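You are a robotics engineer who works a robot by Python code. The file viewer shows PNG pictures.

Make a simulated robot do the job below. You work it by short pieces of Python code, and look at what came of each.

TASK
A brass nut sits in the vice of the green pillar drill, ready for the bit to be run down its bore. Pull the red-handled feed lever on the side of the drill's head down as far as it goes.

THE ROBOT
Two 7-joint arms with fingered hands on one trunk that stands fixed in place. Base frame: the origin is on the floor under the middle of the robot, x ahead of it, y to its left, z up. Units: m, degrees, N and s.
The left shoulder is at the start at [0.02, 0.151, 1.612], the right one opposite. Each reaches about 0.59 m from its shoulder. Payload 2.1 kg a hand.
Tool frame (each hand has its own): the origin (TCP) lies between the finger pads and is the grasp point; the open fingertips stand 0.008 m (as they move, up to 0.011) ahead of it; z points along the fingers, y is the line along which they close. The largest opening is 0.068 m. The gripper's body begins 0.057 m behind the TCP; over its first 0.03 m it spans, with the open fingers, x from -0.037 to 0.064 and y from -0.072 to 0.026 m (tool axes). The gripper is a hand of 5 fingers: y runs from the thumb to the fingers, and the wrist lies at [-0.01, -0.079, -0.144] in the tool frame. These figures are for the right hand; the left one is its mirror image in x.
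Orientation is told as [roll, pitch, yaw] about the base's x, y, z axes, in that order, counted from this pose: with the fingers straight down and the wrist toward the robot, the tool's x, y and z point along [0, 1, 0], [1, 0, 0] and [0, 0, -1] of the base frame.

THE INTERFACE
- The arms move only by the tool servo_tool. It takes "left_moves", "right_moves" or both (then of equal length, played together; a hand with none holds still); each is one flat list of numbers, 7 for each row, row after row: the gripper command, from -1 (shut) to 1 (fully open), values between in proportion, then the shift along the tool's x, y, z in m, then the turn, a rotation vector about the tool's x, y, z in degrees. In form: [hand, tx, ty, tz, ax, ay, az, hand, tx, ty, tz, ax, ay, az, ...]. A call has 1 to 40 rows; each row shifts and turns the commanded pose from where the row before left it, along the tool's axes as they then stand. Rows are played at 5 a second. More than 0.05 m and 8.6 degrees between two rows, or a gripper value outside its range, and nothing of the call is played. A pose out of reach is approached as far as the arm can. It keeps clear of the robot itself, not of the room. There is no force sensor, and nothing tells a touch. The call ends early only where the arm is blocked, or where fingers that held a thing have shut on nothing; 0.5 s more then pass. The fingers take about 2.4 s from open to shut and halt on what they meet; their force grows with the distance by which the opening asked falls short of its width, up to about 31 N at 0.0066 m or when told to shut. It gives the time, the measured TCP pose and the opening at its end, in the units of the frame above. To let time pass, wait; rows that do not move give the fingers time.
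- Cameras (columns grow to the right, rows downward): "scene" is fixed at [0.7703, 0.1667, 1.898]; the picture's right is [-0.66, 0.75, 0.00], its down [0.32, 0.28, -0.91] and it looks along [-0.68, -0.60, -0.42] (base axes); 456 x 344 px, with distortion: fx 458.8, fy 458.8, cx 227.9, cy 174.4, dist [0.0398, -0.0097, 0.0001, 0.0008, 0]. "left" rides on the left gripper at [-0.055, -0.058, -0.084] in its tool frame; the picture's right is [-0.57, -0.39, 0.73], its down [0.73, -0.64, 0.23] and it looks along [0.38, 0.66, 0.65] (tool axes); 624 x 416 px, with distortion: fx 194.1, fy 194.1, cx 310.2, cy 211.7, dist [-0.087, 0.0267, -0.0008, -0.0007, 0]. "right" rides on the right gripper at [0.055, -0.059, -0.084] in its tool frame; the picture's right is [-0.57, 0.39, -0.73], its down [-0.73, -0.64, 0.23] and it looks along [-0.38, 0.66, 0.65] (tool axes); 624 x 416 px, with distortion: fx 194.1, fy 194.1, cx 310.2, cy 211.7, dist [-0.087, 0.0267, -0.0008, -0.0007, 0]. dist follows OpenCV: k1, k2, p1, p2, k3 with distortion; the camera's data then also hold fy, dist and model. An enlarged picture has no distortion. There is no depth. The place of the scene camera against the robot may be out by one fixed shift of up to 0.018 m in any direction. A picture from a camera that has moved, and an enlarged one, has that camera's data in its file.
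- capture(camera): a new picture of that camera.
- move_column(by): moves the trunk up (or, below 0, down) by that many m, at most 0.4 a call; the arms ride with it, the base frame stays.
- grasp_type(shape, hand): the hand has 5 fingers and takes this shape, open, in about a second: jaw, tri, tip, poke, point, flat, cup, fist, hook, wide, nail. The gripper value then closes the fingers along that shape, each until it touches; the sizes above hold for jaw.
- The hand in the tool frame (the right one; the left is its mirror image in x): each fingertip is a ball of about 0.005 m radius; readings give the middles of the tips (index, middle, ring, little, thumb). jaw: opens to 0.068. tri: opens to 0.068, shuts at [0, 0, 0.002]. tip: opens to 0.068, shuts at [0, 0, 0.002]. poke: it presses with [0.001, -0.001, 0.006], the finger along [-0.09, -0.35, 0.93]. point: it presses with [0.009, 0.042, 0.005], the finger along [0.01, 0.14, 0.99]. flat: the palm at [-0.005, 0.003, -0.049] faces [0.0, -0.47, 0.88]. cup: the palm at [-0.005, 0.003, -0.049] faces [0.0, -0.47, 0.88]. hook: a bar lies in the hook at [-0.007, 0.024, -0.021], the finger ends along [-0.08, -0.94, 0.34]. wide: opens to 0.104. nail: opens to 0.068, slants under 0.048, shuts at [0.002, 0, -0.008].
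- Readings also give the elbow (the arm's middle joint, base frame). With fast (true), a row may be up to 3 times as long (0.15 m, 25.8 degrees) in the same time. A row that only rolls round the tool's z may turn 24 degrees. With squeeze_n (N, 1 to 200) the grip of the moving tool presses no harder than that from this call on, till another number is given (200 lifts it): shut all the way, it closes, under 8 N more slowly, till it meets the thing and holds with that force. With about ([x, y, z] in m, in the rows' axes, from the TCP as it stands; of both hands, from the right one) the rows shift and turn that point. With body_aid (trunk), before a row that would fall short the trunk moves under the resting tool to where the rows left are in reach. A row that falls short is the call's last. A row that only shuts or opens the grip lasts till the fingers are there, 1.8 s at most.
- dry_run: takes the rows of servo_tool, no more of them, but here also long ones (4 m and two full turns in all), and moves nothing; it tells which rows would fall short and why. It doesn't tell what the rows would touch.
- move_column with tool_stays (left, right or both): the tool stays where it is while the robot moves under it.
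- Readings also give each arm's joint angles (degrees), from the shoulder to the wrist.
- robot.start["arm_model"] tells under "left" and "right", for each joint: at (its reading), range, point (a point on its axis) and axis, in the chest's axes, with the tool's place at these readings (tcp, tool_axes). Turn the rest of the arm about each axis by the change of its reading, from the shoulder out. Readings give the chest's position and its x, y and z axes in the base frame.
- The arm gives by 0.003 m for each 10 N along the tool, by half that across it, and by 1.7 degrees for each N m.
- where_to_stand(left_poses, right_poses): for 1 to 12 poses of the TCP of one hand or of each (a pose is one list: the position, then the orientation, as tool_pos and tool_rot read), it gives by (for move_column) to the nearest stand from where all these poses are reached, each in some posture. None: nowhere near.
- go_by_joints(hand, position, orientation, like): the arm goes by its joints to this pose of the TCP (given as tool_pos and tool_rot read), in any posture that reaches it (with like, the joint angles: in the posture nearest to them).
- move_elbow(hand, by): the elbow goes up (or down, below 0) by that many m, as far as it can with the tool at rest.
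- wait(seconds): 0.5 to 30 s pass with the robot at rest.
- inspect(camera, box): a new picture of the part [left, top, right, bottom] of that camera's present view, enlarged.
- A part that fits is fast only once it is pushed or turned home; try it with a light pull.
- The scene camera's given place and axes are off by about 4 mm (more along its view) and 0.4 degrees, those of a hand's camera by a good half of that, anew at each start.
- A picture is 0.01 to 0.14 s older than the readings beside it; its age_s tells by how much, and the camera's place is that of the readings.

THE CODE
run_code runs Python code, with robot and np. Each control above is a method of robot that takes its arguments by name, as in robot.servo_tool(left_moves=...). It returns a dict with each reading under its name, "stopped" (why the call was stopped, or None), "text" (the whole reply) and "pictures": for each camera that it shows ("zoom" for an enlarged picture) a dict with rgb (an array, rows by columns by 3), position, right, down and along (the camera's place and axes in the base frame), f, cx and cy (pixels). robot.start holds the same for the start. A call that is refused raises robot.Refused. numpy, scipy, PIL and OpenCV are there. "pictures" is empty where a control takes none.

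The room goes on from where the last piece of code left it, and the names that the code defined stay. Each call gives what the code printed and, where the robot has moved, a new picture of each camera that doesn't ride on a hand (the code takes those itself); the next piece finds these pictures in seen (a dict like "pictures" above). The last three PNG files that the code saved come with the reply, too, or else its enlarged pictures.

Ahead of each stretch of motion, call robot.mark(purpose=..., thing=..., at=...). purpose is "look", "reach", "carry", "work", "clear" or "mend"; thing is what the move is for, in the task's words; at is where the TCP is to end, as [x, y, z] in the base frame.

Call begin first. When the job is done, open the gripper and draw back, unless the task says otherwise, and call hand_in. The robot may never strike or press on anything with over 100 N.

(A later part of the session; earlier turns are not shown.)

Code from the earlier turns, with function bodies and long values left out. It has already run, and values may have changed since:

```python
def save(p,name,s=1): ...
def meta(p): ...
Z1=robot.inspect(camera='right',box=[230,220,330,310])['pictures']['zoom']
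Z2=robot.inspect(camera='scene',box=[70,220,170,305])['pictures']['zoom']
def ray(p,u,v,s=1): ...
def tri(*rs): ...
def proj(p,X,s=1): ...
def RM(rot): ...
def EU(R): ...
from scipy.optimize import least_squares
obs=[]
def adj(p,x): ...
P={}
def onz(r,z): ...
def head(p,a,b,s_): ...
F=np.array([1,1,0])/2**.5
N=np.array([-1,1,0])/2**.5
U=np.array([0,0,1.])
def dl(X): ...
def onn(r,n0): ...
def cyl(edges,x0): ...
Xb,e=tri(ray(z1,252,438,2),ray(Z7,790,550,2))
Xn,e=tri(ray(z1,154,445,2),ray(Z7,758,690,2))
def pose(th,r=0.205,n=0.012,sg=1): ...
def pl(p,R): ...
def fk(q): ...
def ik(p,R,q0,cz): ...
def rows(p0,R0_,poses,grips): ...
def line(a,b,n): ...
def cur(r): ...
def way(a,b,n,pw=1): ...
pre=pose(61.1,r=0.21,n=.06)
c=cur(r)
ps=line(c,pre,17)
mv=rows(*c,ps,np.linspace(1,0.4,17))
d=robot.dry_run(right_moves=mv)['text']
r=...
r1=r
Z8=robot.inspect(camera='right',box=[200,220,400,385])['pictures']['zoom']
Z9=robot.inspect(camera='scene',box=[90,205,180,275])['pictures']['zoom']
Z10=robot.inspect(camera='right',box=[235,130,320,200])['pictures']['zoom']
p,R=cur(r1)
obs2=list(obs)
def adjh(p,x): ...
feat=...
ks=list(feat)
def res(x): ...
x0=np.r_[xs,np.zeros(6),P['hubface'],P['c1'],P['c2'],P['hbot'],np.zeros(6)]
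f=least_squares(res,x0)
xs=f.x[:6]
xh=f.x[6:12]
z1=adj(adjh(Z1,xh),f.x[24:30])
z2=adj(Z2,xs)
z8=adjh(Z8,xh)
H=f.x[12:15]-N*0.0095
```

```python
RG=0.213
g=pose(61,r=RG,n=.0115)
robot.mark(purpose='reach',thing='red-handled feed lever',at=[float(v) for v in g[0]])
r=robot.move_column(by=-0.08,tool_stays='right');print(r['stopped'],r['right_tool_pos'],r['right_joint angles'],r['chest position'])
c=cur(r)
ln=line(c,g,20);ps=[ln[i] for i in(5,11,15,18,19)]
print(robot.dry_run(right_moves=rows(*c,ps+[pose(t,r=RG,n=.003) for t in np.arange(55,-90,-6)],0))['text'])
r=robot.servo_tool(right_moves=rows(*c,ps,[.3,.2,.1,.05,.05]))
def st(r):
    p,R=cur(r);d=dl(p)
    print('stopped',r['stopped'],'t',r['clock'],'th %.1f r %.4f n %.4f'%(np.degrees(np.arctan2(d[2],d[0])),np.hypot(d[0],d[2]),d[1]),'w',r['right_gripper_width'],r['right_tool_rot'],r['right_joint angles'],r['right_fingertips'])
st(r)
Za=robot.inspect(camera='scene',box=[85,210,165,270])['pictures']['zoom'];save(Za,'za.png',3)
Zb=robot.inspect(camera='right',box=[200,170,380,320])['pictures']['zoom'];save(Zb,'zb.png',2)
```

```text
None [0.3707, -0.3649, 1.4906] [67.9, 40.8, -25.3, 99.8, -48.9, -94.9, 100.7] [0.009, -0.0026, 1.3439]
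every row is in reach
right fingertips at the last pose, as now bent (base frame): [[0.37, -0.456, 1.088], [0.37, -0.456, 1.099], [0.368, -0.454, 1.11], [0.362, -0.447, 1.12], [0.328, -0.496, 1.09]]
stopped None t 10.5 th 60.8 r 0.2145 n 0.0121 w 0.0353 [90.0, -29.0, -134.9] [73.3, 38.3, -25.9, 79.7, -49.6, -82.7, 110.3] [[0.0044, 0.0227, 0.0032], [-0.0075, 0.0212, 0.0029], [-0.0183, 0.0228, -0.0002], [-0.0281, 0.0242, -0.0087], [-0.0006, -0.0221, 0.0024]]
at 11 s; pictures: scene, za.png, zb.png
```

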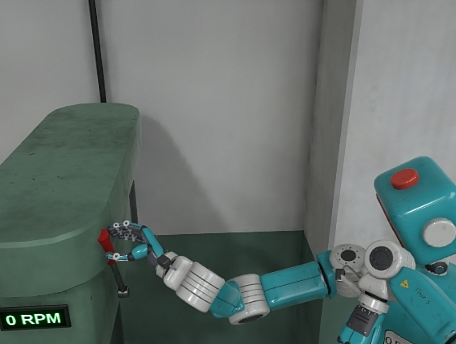

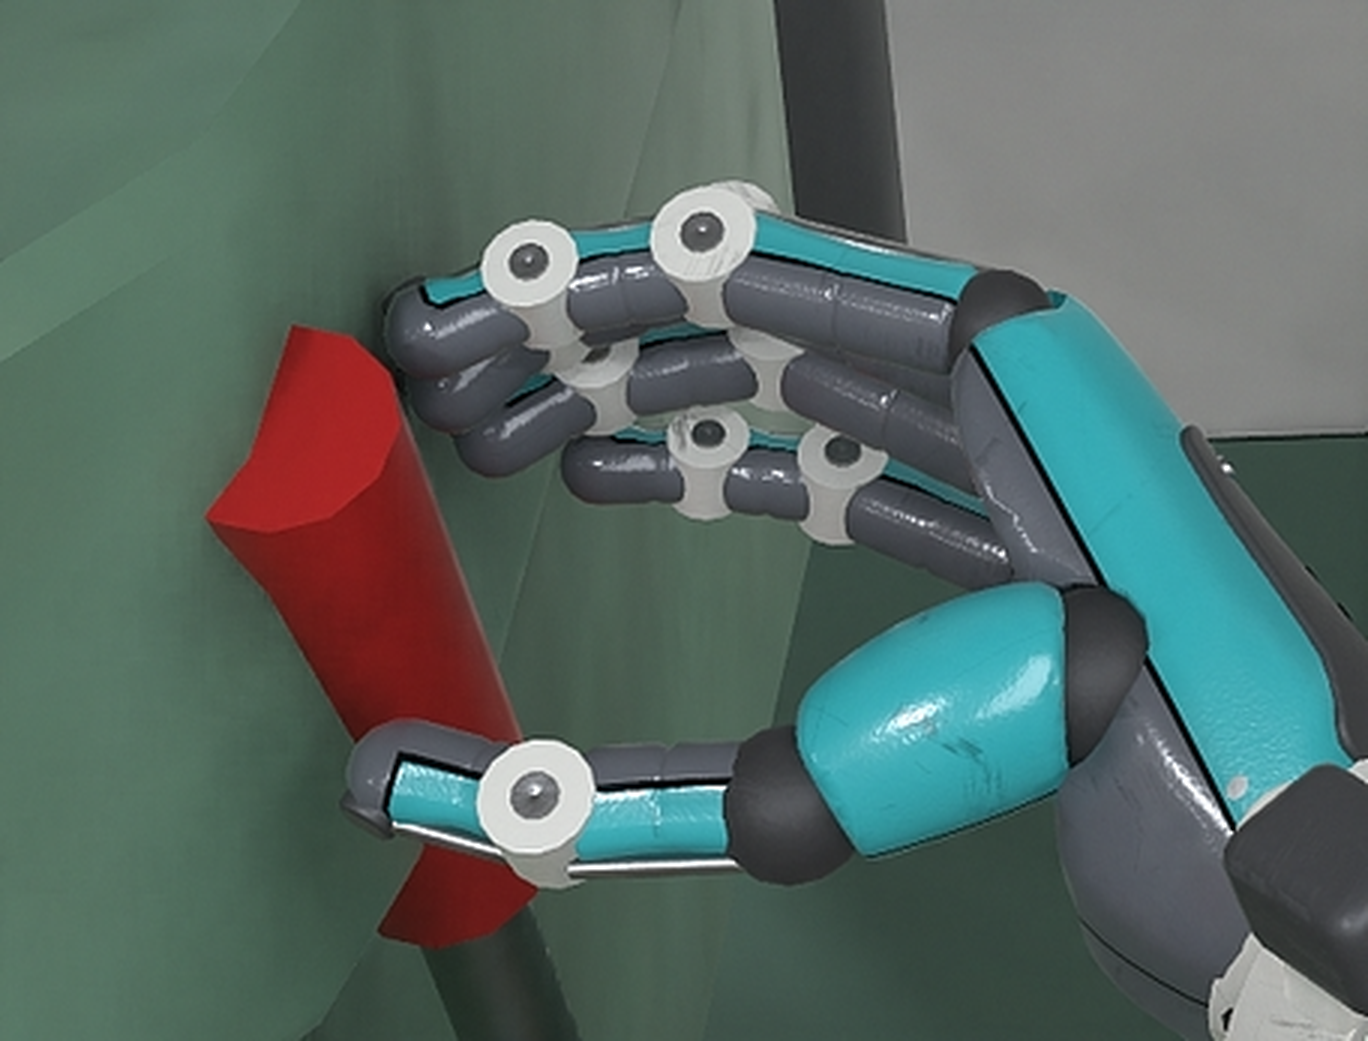

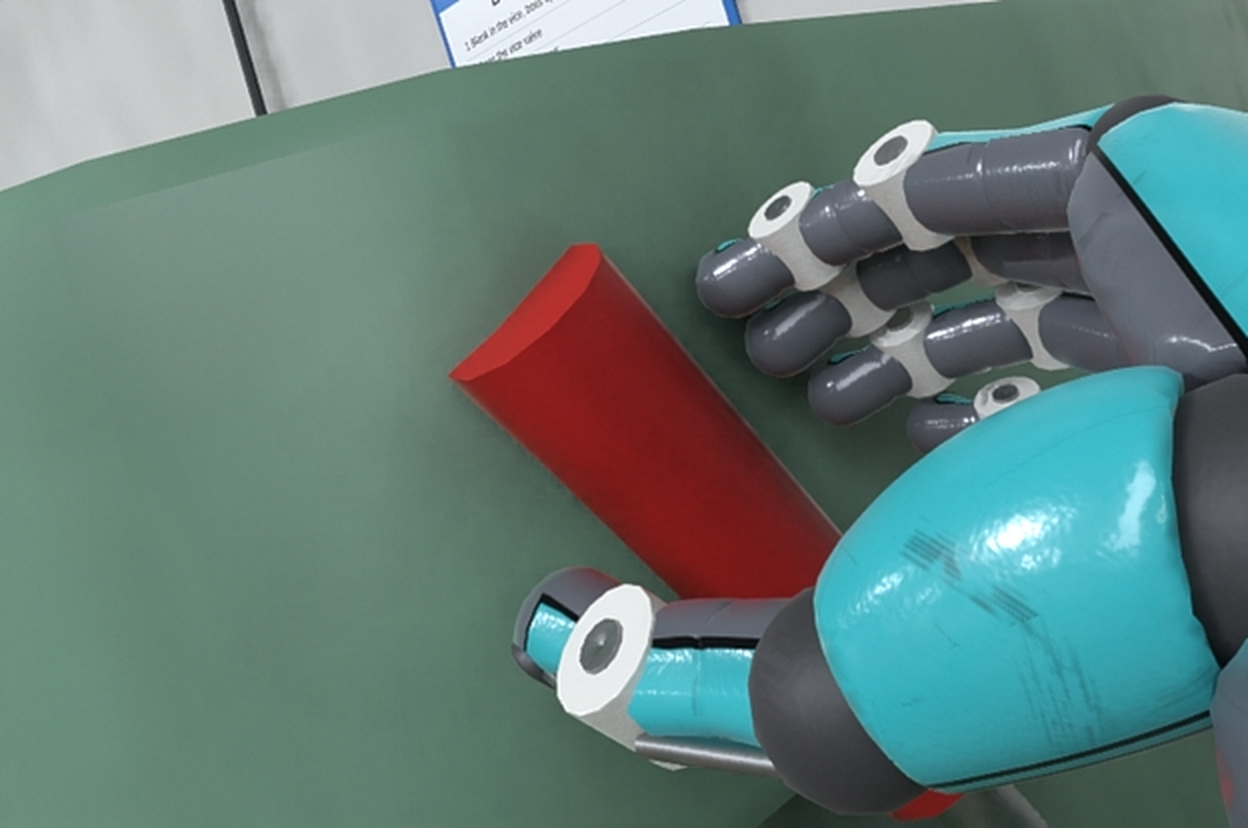

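```python
za=adj(Za,xs);zb=adjh(Zb,xh)
for k,a,b in(('index',(428,335),(730,283)),('middle',(450,390),(780,342)),('thumb',(392,770),(570,615)),('c2',(293,325),(572,245)),('c1',(206,517),(449,375))):
    X,e=tri(ray(za,*a,3),ray(zb,*b,2));d=dl(X);t=np.radians(61)
    print(k,d,'tan',-d[0]*np.sin(t)+d[2]*np.cos(t),e)
p,R=cur(r)
for t in r['right_fingertips']: print(dl(p+R@t),proj(za,p+R@t,3),proj(zb,p+R@t,2),proj(Zb,p+R@t,2))
# handle end-face outline
a=np.cos(np.radians(61))*F+np.sin(np.radians(61))*U;b=np.cross(-N,a)
Q=[]
for q in[(293,325),(350,337),(390,373),(401,422),(378,478),(330,517),(270,533),(215,525)]:
    o,d=ray(za,*q,3);X=o+d*((H+a*0.238-o)@a)/(d@a);Q.append([(X-H)@b,(X-H)@N])
Q=np.array(Q);print(Q)
print(least_squares(lambda x:(np.linalg.norm(Q-x[:2],axis=1)-x[2])*1e3,[0,0,.01]).x)
```

```text
index [0.0903 0.0104 0.2034] tan 0.019584228334002626 [0.0006, 0.0006]
middle [0.085  0.0106 0.1939] tan 0.019689336564449447 [0.0007, 0.0007]
thumb [0.1271 0.0104 0.1789] tan -0.024399350910517897 [0.0005, 0.0005]
c2 [0.105  0.0015 0.2138] tan 0.011848561105454292 [0.0004, 0.0004]
c1 [ 0.1223 -0.0044  0.2041] tan -0.00798157311720088 [0.0004, 0.0004]
[0.087  0.0089 0.202 ] [422.5562 324.4984] [738.2989 293.0676] [723.0206 260.775 ]
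[0.0826 0.0092 0.1909] [446.1832 397.8482] [786.8434 364.8912] [772.4941 333.9133]
[0.0759 0.0123 0.1822] [498.9353 435.2852] [852.7348 407.9743] [839.3454 377.9354]
[0.0699 0.0207 0.1743] [603.2351 466.9033] [945.5522 441.8788] [932.9096 411.7332]
[0.1238 0.0097 0.1759] [395.1005 771.5723] [598.187  632.0729] [577.7669 594.7004]
[[ 0.0114  0.0013]
 [ 0.0099  0.0068]
 [ 0.0059  0.0108]
 [ 0.0007  0.0124]
 [-0.0051  0.0108]
 [-0.009   0.0068]
 [-0.0104  0.0016]
 [-0.0094 -0.0035]]
[0.0004 0.0014 0.0109]
at 11 s; pictures: none, as the robot has not moved
```

```python
robot.mark(purpose='work',thing='red-handled feed lever',at=[float(v) for v in pose(50,r=RG,n=.008)[0]])
c=g
ps=[pose(61,r=RG,n=.0095),pose(60,r=RG,n=.0093),pose(58.5,r=RG,n=.0093),pose(56.5,r=RG,n=.009),pose(54.5,r=RG,n=.0087),pose(52,r=RG,n=.0083),pose(50,r=RG,n=.0075)]
r=robot.servo_tool(right_moves=rows(*c,ps,-0.29));cmd=ps[-1];st(r)
def look(box=[70,215,170,290]):
    global Za,Zb
    Za=robot.inspect(camera='scene',box=box)['pictures']['zoom'];save(Za,'za.png',3)
    Zb=robot.inspect(camera='right',box=[200,170,380,320])['pictures']['zoom'];save(Zb,'zb.png',2)
look()
```

```text
stopped None t 12.4 th 49.4 r 0.2136 n 0.0089 w 0.0253 [89.8, -39.8, -134.9] [71.1, 36.2, -31.3, 75.4, -54.2, -79.4, 110.2] [[0.0033, 0.0175, 0.0019], [-0.0072, 0.0183, 0.0025], [-0.0179, 0.0171, -0.0008], [-0.0277, 0.019, -0.0076], [0.0005, -0.0171, 0.0018]]
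at 12 s; pictures: scene, za.png, zb.png
```

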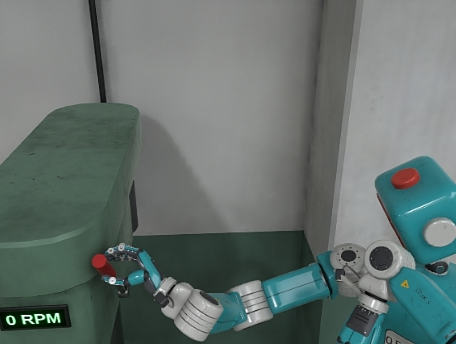

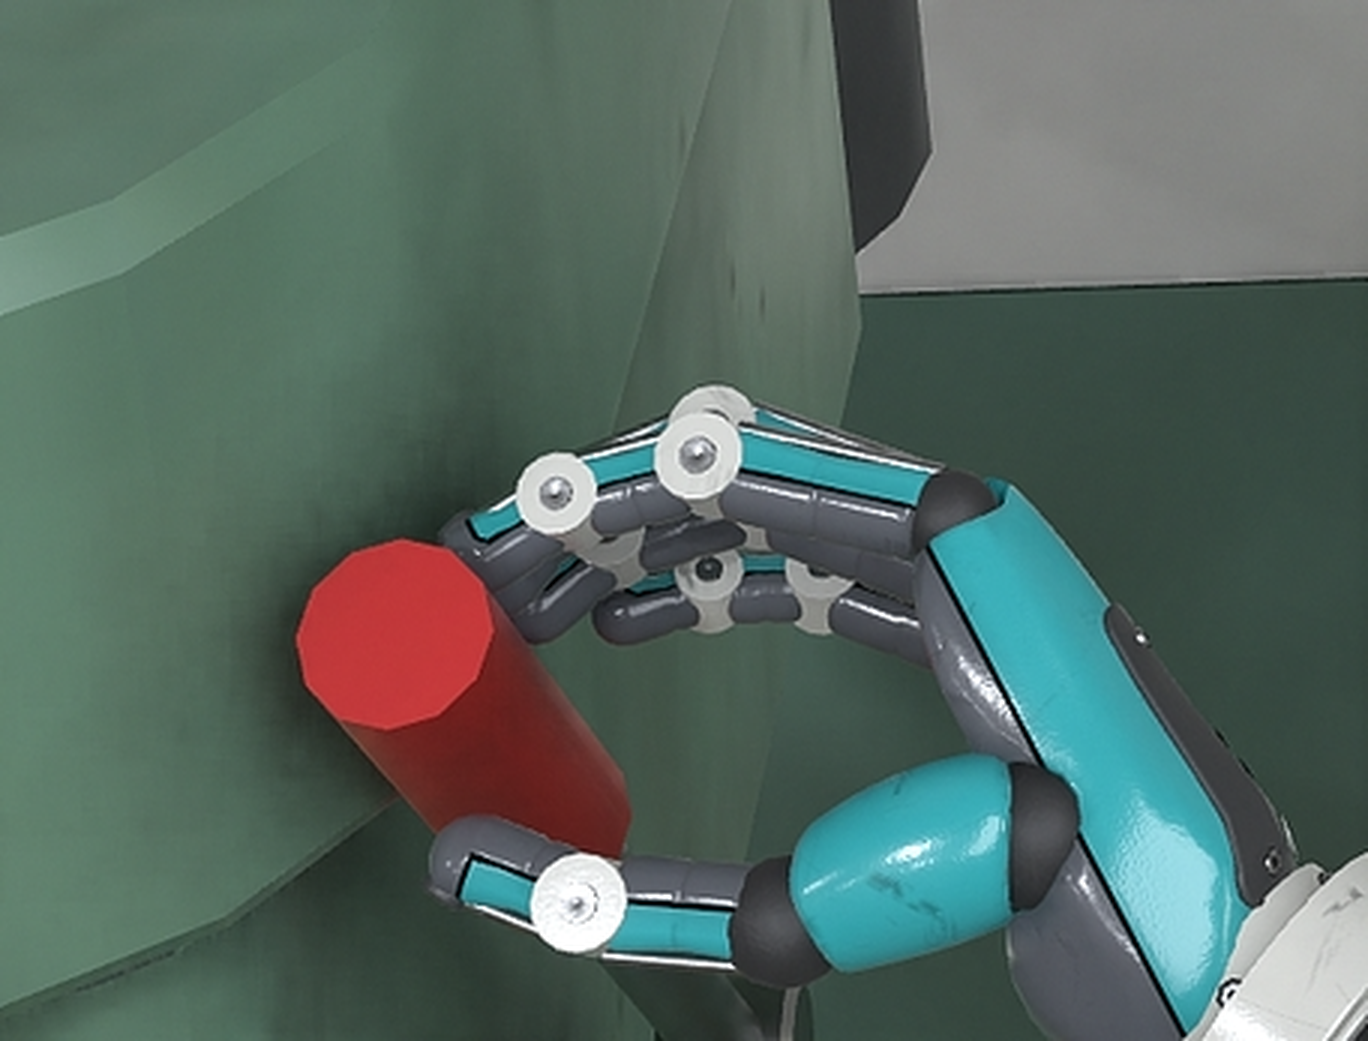

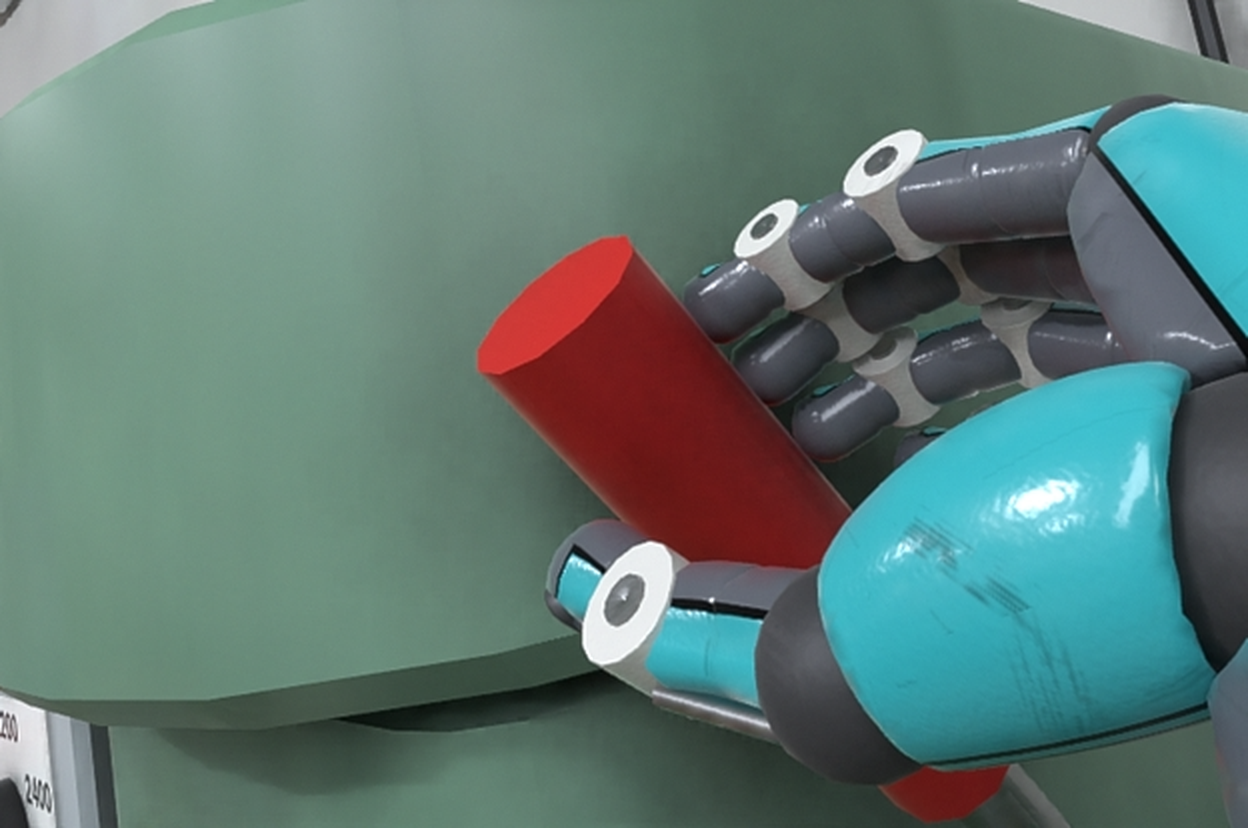

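```python
NG=-0.002
robot.mark(purpose='work',thing='red-handled feed lever',at=[float(v) for v in pose(33,r=RG,n=NG)[0]])
ps=[pose(47.5,r=RG,n=.0065),pose(45,r=RG,n=.0045),pose(42,r=RG,n=.002),pose(39,r=RG,n=-.0005),pose(36,r=RG,n=NG),pose(33,r=RG,n=NG),pose(33,r=RG,n=NG)]
r=robot.servo_tool(right_moves=rows(*cmd,ps,[-.29]*5+[-.4,-1]),squeeze_n=18);cmd=ps[-1];st(r)
look([60,245,180,335])
L1=robot.capture(camera='left')['pictures']['left'];save(L1,'l.png',2)
```

```text
stopped None t 15.0 th 32.5 r 0.2154 n -0.0020 w 0.0161 [89.8, -57.0, -134.9] [66.9, 34.7, -39.1, 68.6, -61.2, -74.2, 110.7] [[0.0033, 0.015, 0.0029], [-0.0069, 0.0154, 0.0037], [-0.0183, 0.0155, 0.0003], [-0.0281, 0.0145, -0.0081], [0.0002, -0.0113, 0.0012]]
at 15 s; pictures: scene, za.png, zb.png, l.png
```

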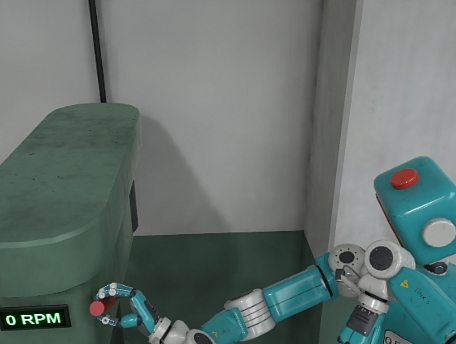

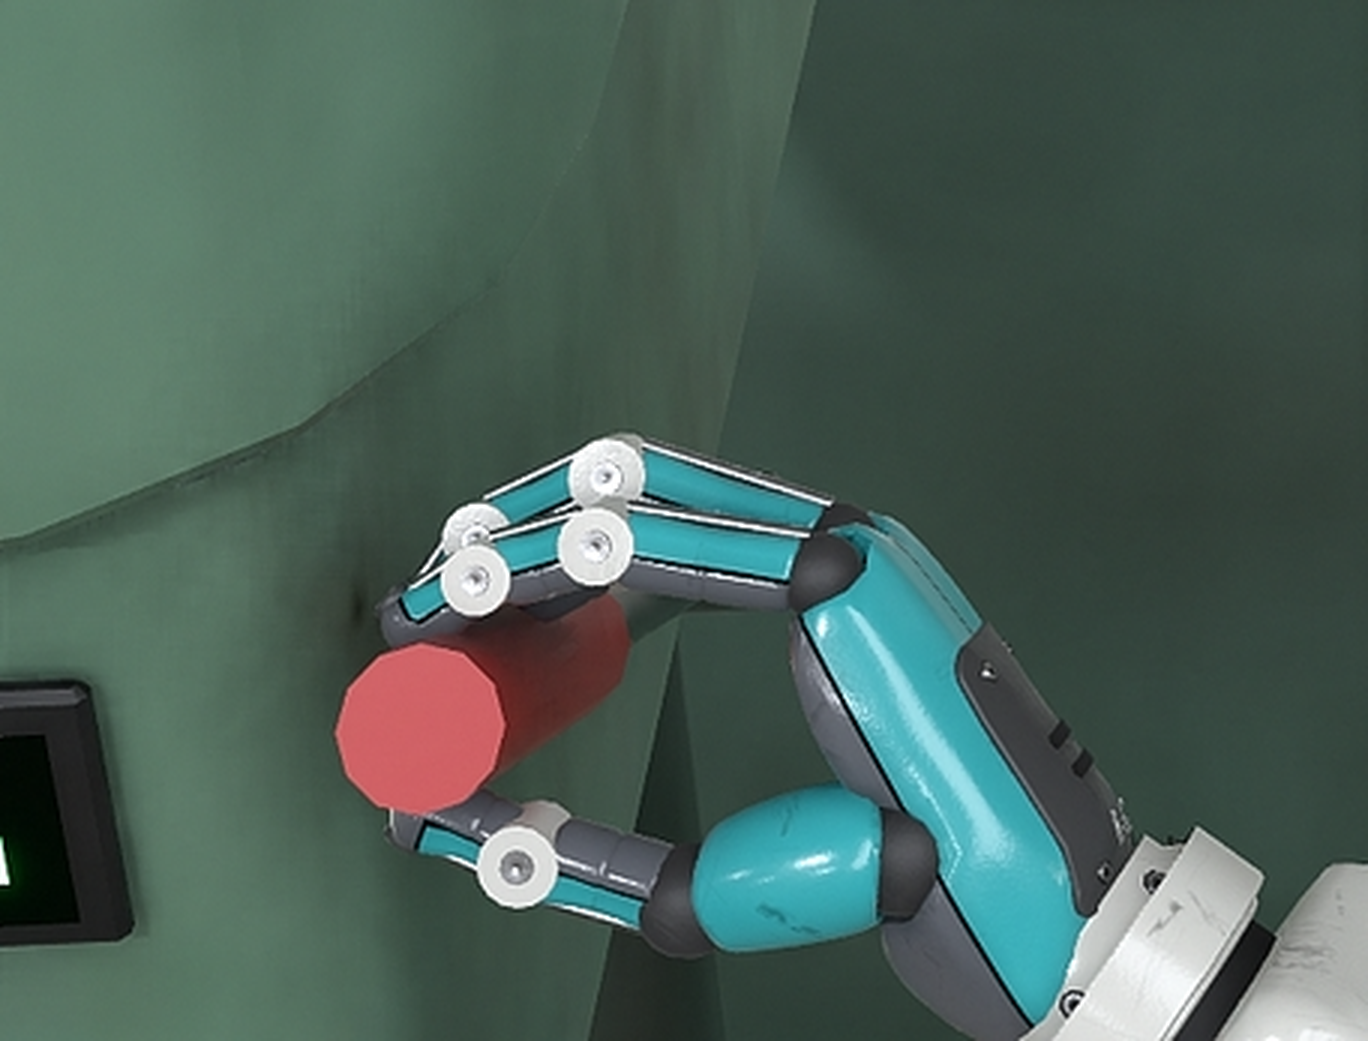

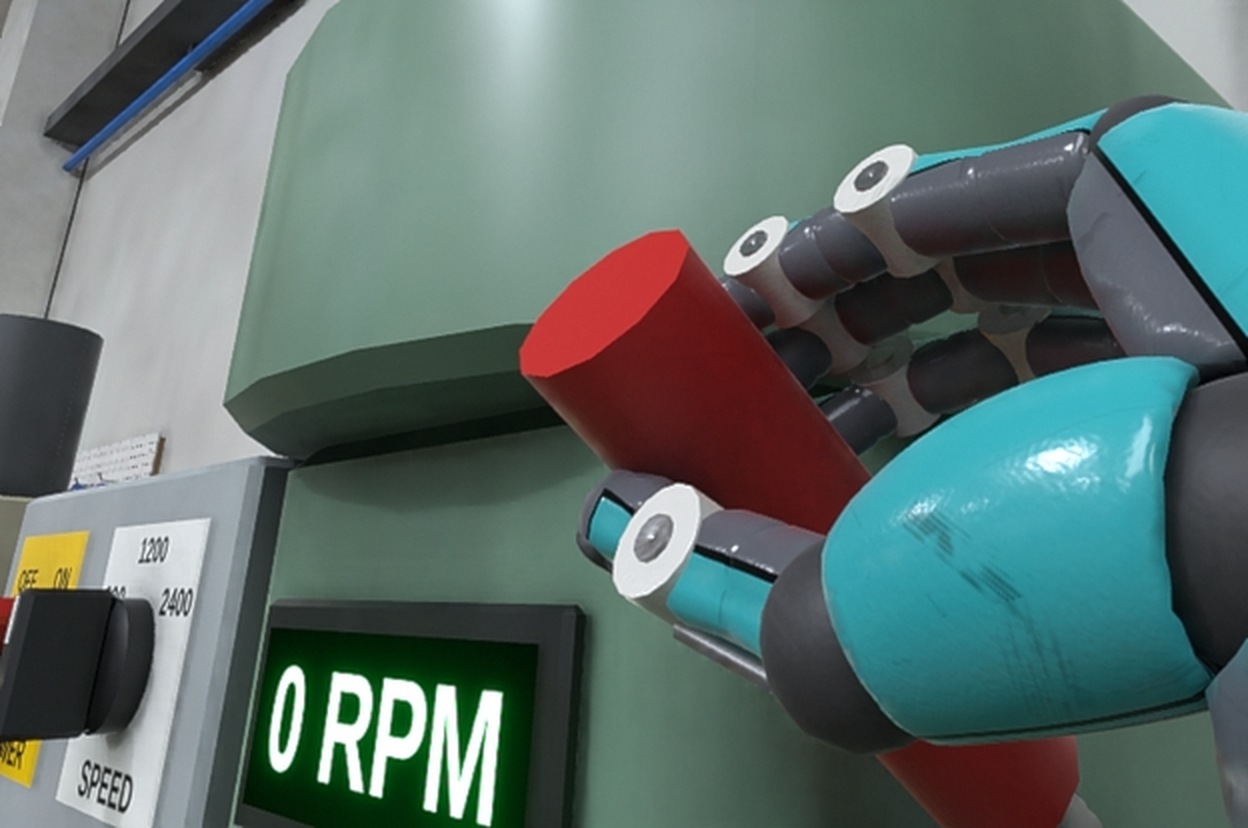

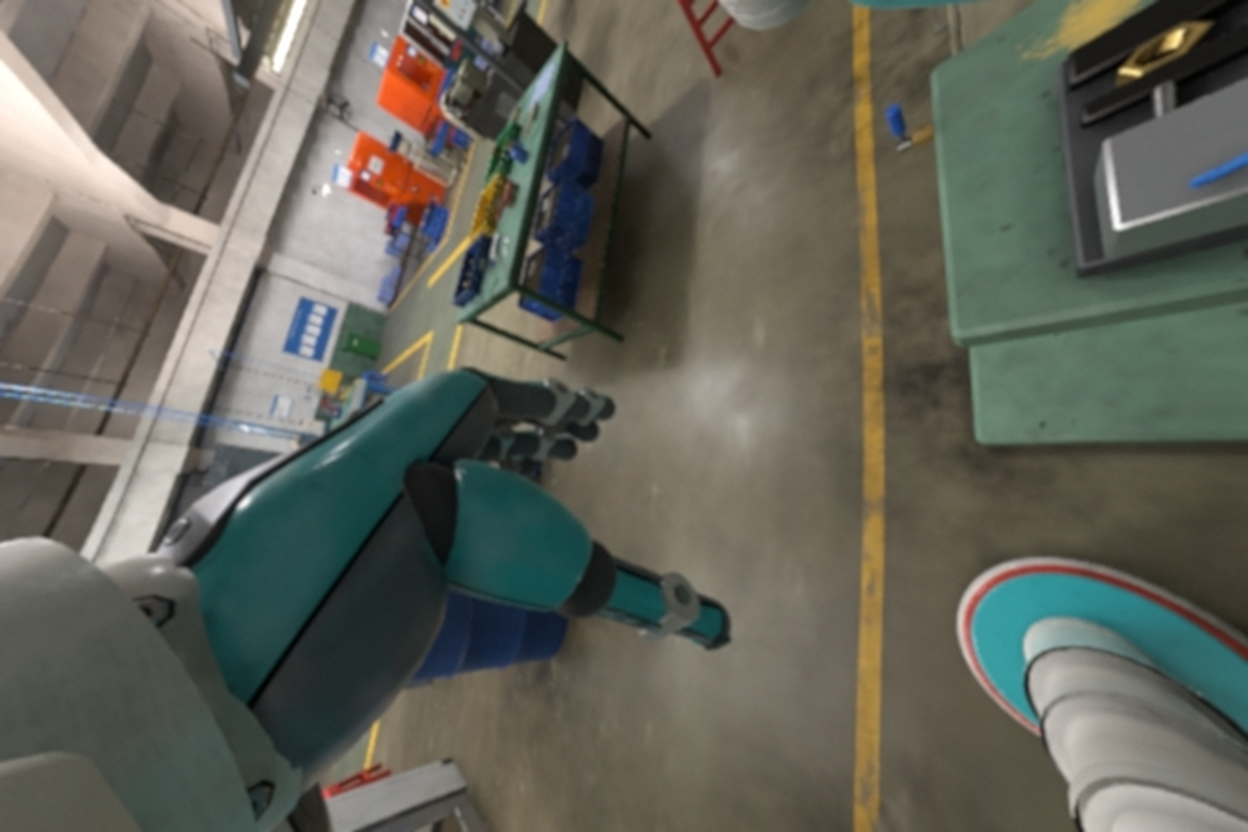

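```python
R2=robot.capture(camera='right')['pictures']['right'];save(R2,'r.png',2)
print(proj(R2,Xb,2),proj(R2,Xn,2),proj(L1,Xb,2),proj(L1,Xn,2))
Zl=robot.inspect(camera='left',box=[520,0,624,70])['pictures']['zoom'];save(Zl,'zl.png',2)
print([proj(Zl,Xn+[0,0,h],2) for h in(0,.02,.04,.06)])
```

```text
[ 455.7385 9139.4557] [ -2190.0316 125392.1333] [1239.2148 -105.1358] [1163.6938   49.8949]
[array([719.9886, 324.3157]), array([742.1436, 226.6771]), array([765.958 , 121.7252]), array([791.6256,   8.6064])]
at 15 s; pictures: r.png, zl.png
```

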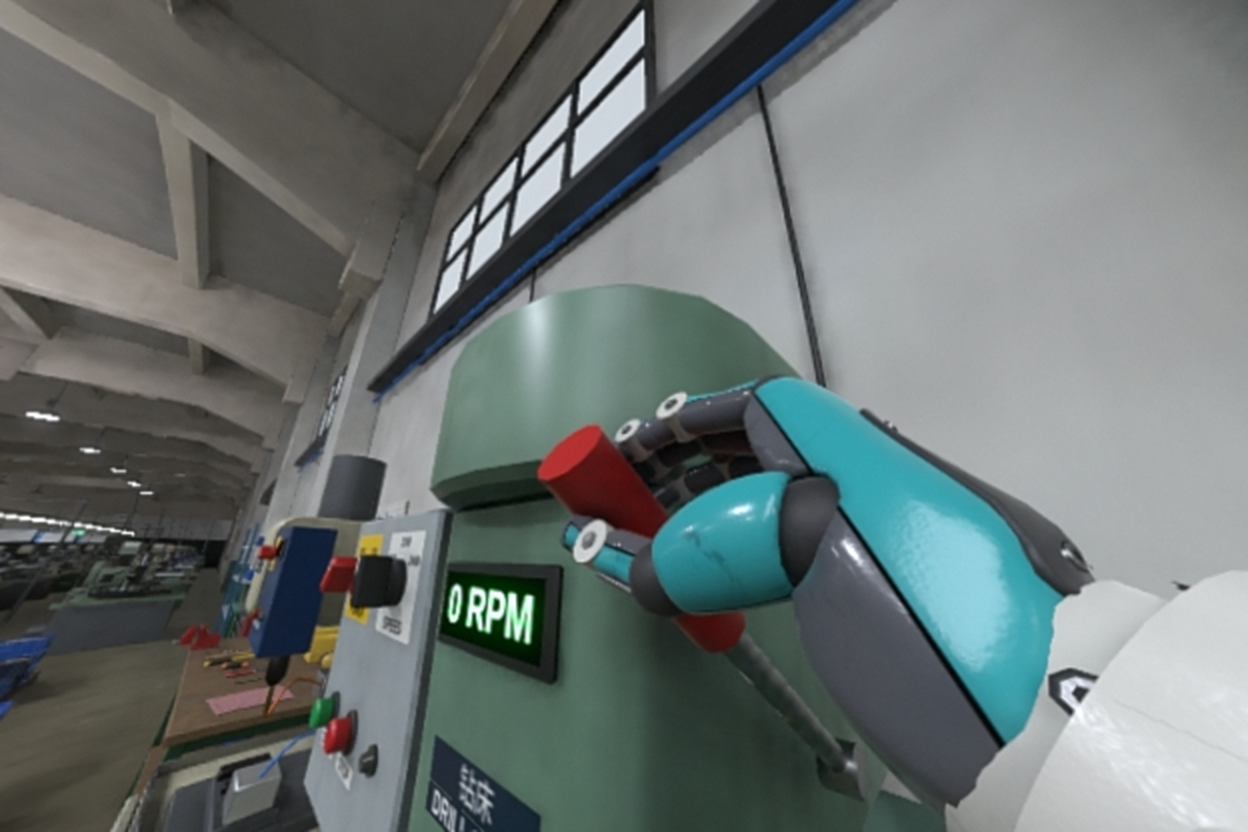

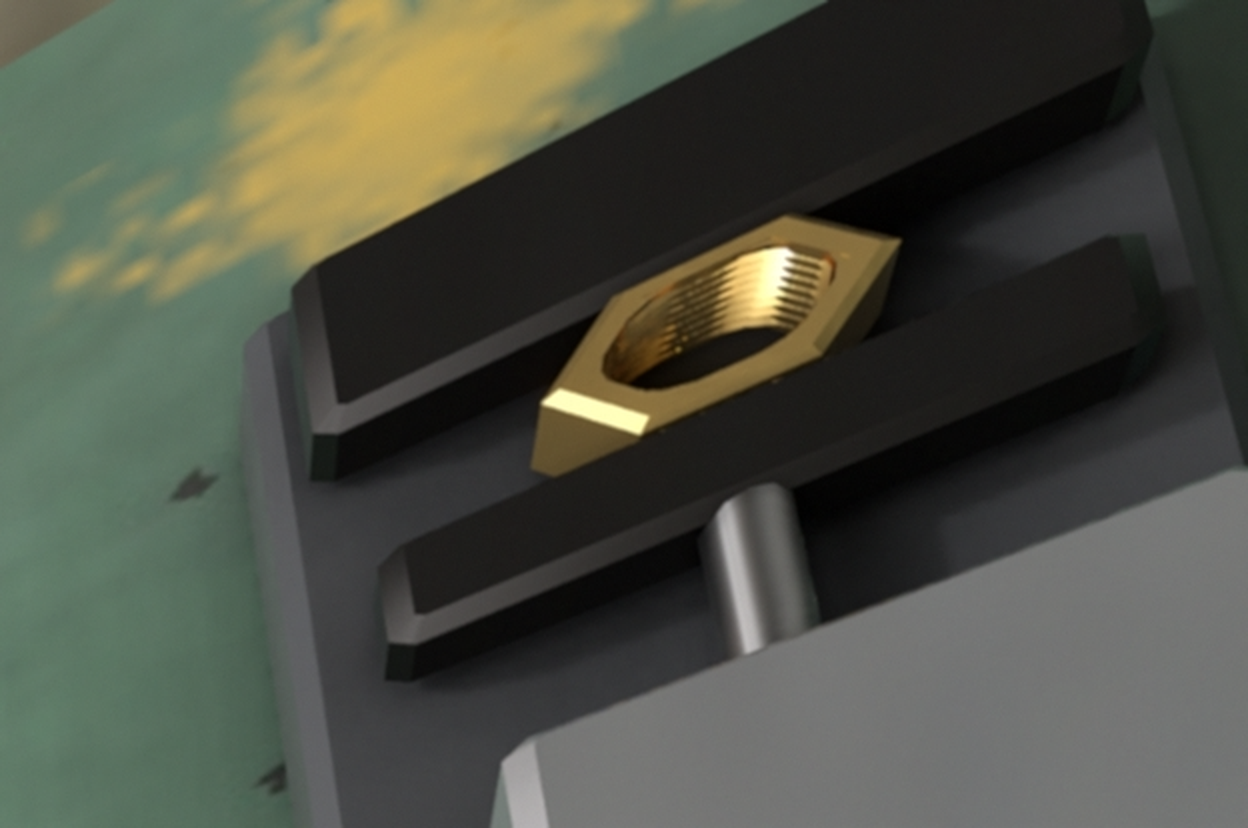

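```python
th=33
def pull(to,step=3.5):
    global th,cmd,r
    n=int(np.ceil(abs(th-to)/step))
    ps=[pose(t,r=RG,n=NG) for t in np.linspace(th,to,n+1)[1:]]
    robot.mark(purpose='work',thing='red-handled feed lever',at=[float(v) for v in ps[-1][0]])
    r=robot.servo_tool(right_moves=rows(*cmd,ps,-1));cmd=ps[-1];th=to;print('cmd',to,end=' ');st(r)
def look2():
    global Zl,Zb,R2
    R2=robot.capture(camera='right')['pictures']['right'];save(R2,'r.png',2)
    Zb=robot.inspect(camera='right',box=[200,170,380,320])['pictures']['zoom'];save(Zb,'zb.png',2)
    Zl=robot.inspect(camera='left',box=[520,0,624,70])['pictures']['zoom'];save(Zl,'zl.png',2)
pull(8);look2()
```

```text
cmd 8 stopped None t 17.1 th 8.2 r 0.2157 n -0.0029 w 0.0158 [91.0, -81.5, -136.1] [58.3, 35.6, -48.7, 62.7, -70.4, -69.2, 110.7] [[0.0033, 0.015, 0.0029], [-0.0069, 0.0154, 0.0037], [-0.0175, 0.0149, 0.0002], [-0.0281, 0.0145, -0.0081], [0.0007, -0.0116, 0.0007]]
at 17 s; pictures: scene, r.png, zb.png, zl.png
```

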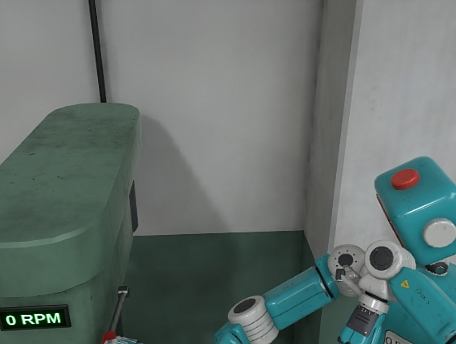

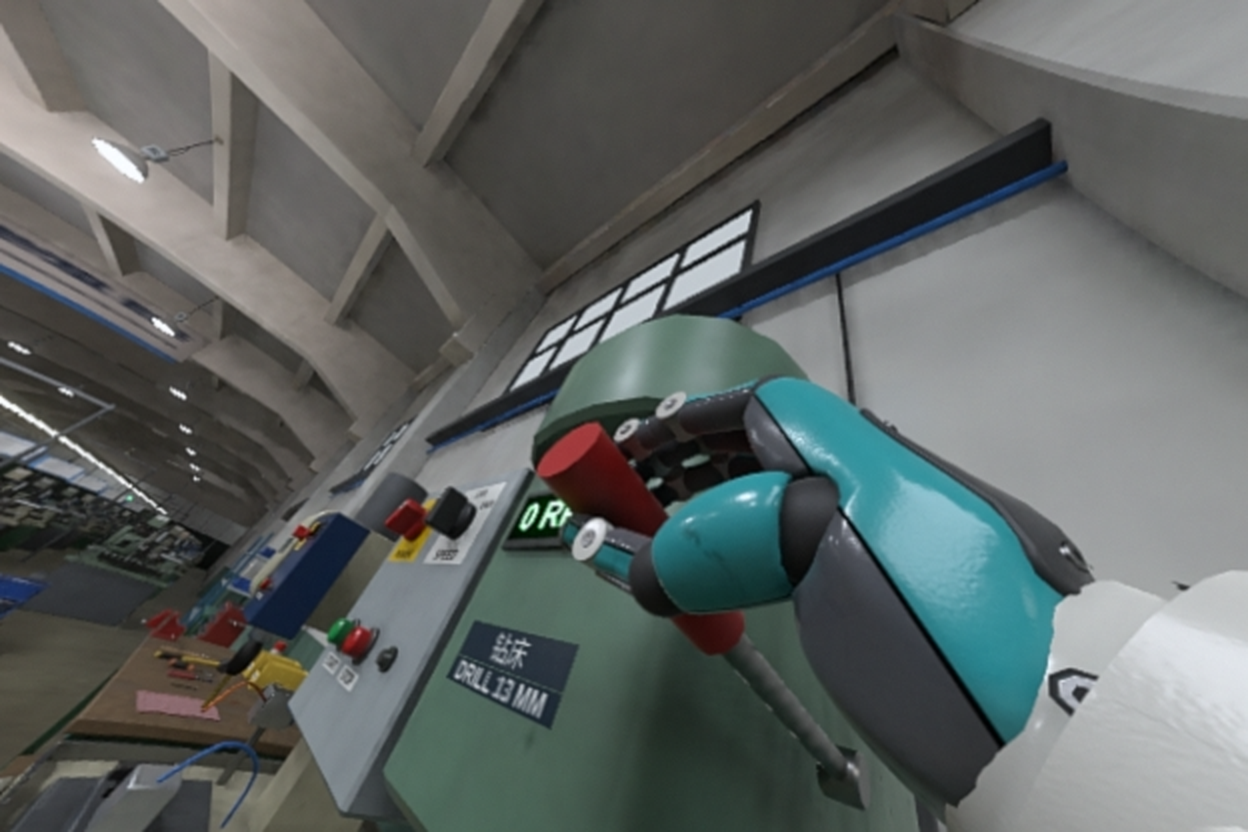

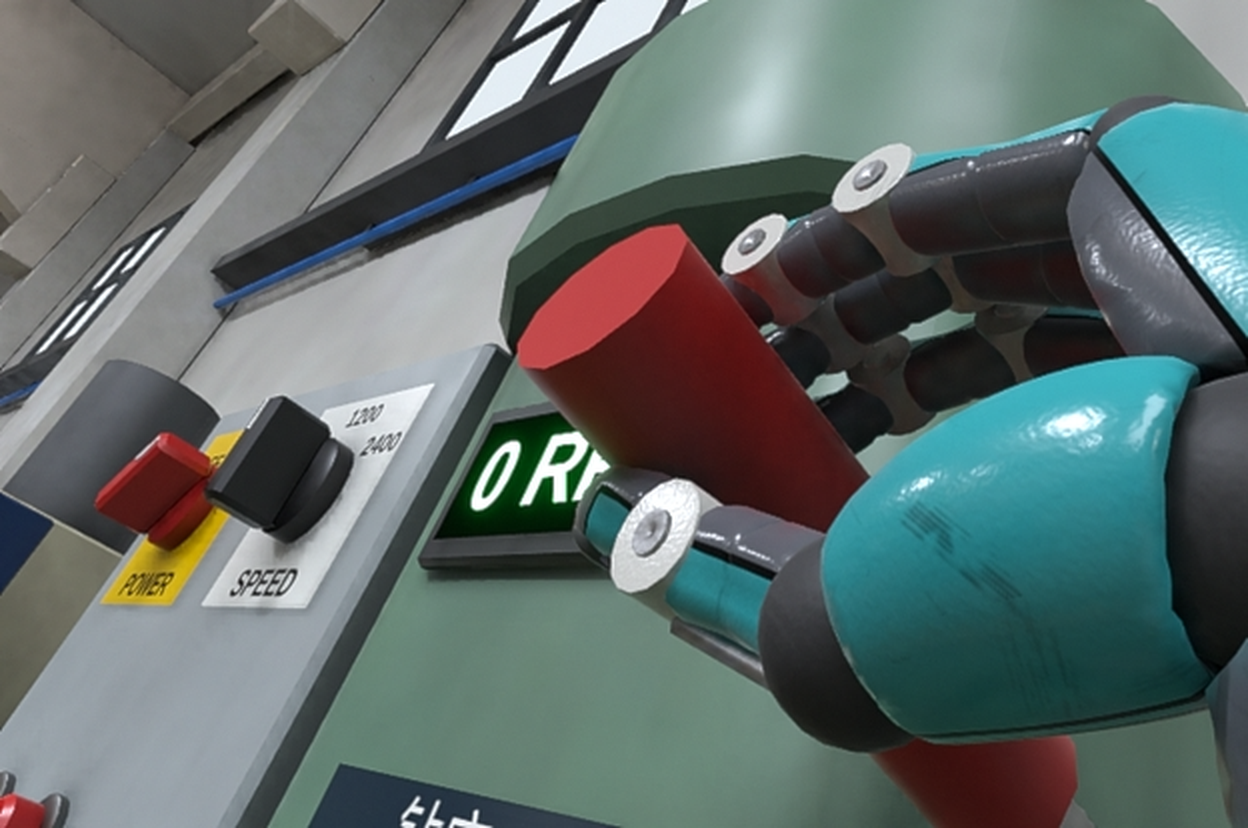

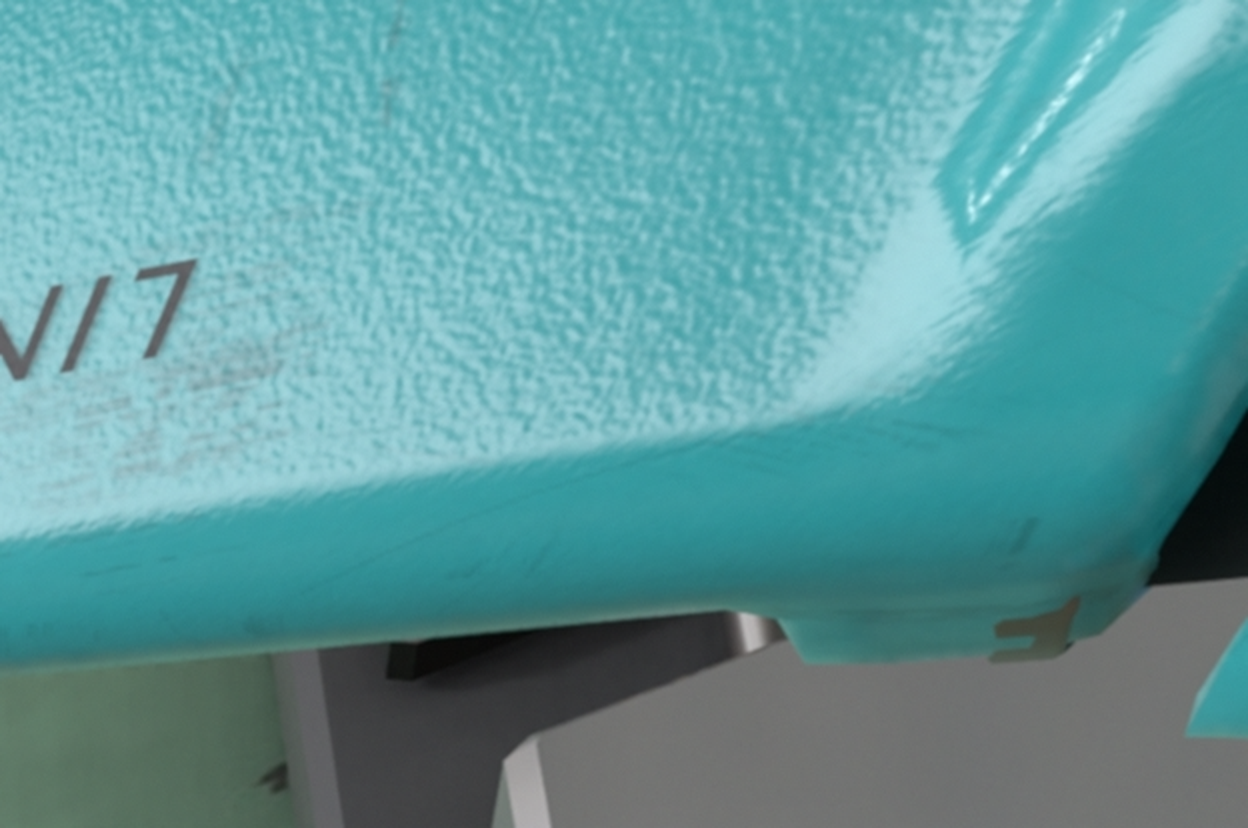

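```python
def ang(r):
    d=dl(cur(r)[0]);return np.degrees(np.arctan2(d[2],d[0]))
def fy(r): return np.mean([t[1] for t in r['right_fingertips'][:3]])
for i in range(9):
    l0=ang(r)-th;f0=fy(r)
    pull(th-4,step=2)
    lag=ang(r)-th
    if r['stopped'] or lag-l0>0.45 or lag>1.0 or fy(r)-f0>0.0012: break
look2()
```

```text
cmd 4 stopped None t 18.1 th 4.4 r 0.2150 n -0.0011 w 0.0158 [87.4, -85.8, -132.7] [57.0, 35.8, -50.1, 61.5, -71.6, -68.3, 110.4] [[0.0033, 0.015, 0.0029], [-0.0069, 0.0154, 0.0037], [-0.0175, 0.0149, 0.0002], [-0.0281, 0.0145, -0.0081], [0.0007, -0.0116, 0.0007]]
cmd 0 stopped None t 18.9 th 0.3 r 0.2162 n -0.0027 w 0.0156 [45.1, -89.9, -90.2] [55.3, 36.6, -51.5, 61.1, -72.9, -67.6, 110.3] [[0.0033, 0.015, 0.0029], [-0.0069, 0.0154, 0.0037], [-0.0175, 0.0149, 0.0002], [-0.0282, 0.0134, -0.0082], [0.0007, -0.0116, 0.0007]]
cmd -4 stopped None t 19.6 th -3.5 r 0.2160 n -0.0019 w 0.0155 [-90.9, -86.1, 46.1] [54.0, 37.1, -52.9, 59.8, -74.5, -66.9, 110.6] [[0.0033, 0.015, 0.0029], [-0.0069, 0.0154, 0.0037], [-0.0175, 0.0149, 0.0002], [-0.0282, 0.0134, -0.0082], [0.0007, -0.0116, 0.0007]]
cmd -8 stopped None t 20.3 th -7.5 r 0.2180 n -0.0015 w 0.0155 [-91.5, -82.1, 46.7] [54.1, 38.3, -57.4, 58.7, -74.0, -67.3, 111.0] [[0.0033, 0.015, 0.0029], [-0.0069, 0.0154, 0.0037], [-0.0175, 0.0149, 0.0002], [-0.0282, 0.0134, -0.0082], [0.0007, -0.0116, 0.0007]]
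cmd -12 stopped None t 21.2 th -11.8 r 0.2172 n -0.0015 w 0.0155 [-89.3, -78.1, 44.4] [52.7, 38.9, -58.7, 57.9, -75.0, -66.4, 110.8] [[0.0033, 0.015, 0.0029], [-0.0069, 0.0154, 0.0037], [-0.0175, 0.0149, 0.0002], [-0.0282, 0.0134, -0.0082], [0.0007, -0.0116, 0.0007]]
cmd -16 stopped None t 21.9 th -15.4 r 0.2175 n -0.0013 w 0.0155 [-89.8, -74.3, 45.2] [51.2, 39.8, -60.0, 57.1, -76.5, -65.9, 111.0] [[0.0033, 0.015, 0.0029], [-0.0069, 0.0154, 0.0037], [-0.0175, 0.0149, 0.0002], [-0.0282, 0.0134, -0.0082], [0.0007, -0.0116, 0.0007]]
cmd -20 stopped None t 22.9 th -19.2 r 0.2176 n -0.0007 w 0.0151 [-90.0, -70.0, 45.1] [49.9, 40.6, -61.3, 56.1, -77.8, -65.2, 110.8] [[0.0033, 0.015, 0.0029], [-0.0069, 0.0154, 0.0037], [-0.0175, 0.0149, 0.0002], [-0.0282, 0.0134, -0.0082], [0.0005, -0.0108, 0.0012]]
cmd -24 stopped None t 23.8 th -21.5 r 0.2180 n -0.0015 w 0.0151 [-91.0, -66.3, 46.0] [49.0, 41.6, -62.5, 55.3, -79.2, -64.4, 110.7] [[0.0077, 0.0174, 0.0027], [-0.0081, 0.0173, 0.0042], [-0.0182, 0.017, -0.0003], [-0.0292, 0.014, -0.0086], [0.0013, -0.0078, 0.0011]]
at 24 s; pictures: scene, r.png, zb.png, zl.png
```

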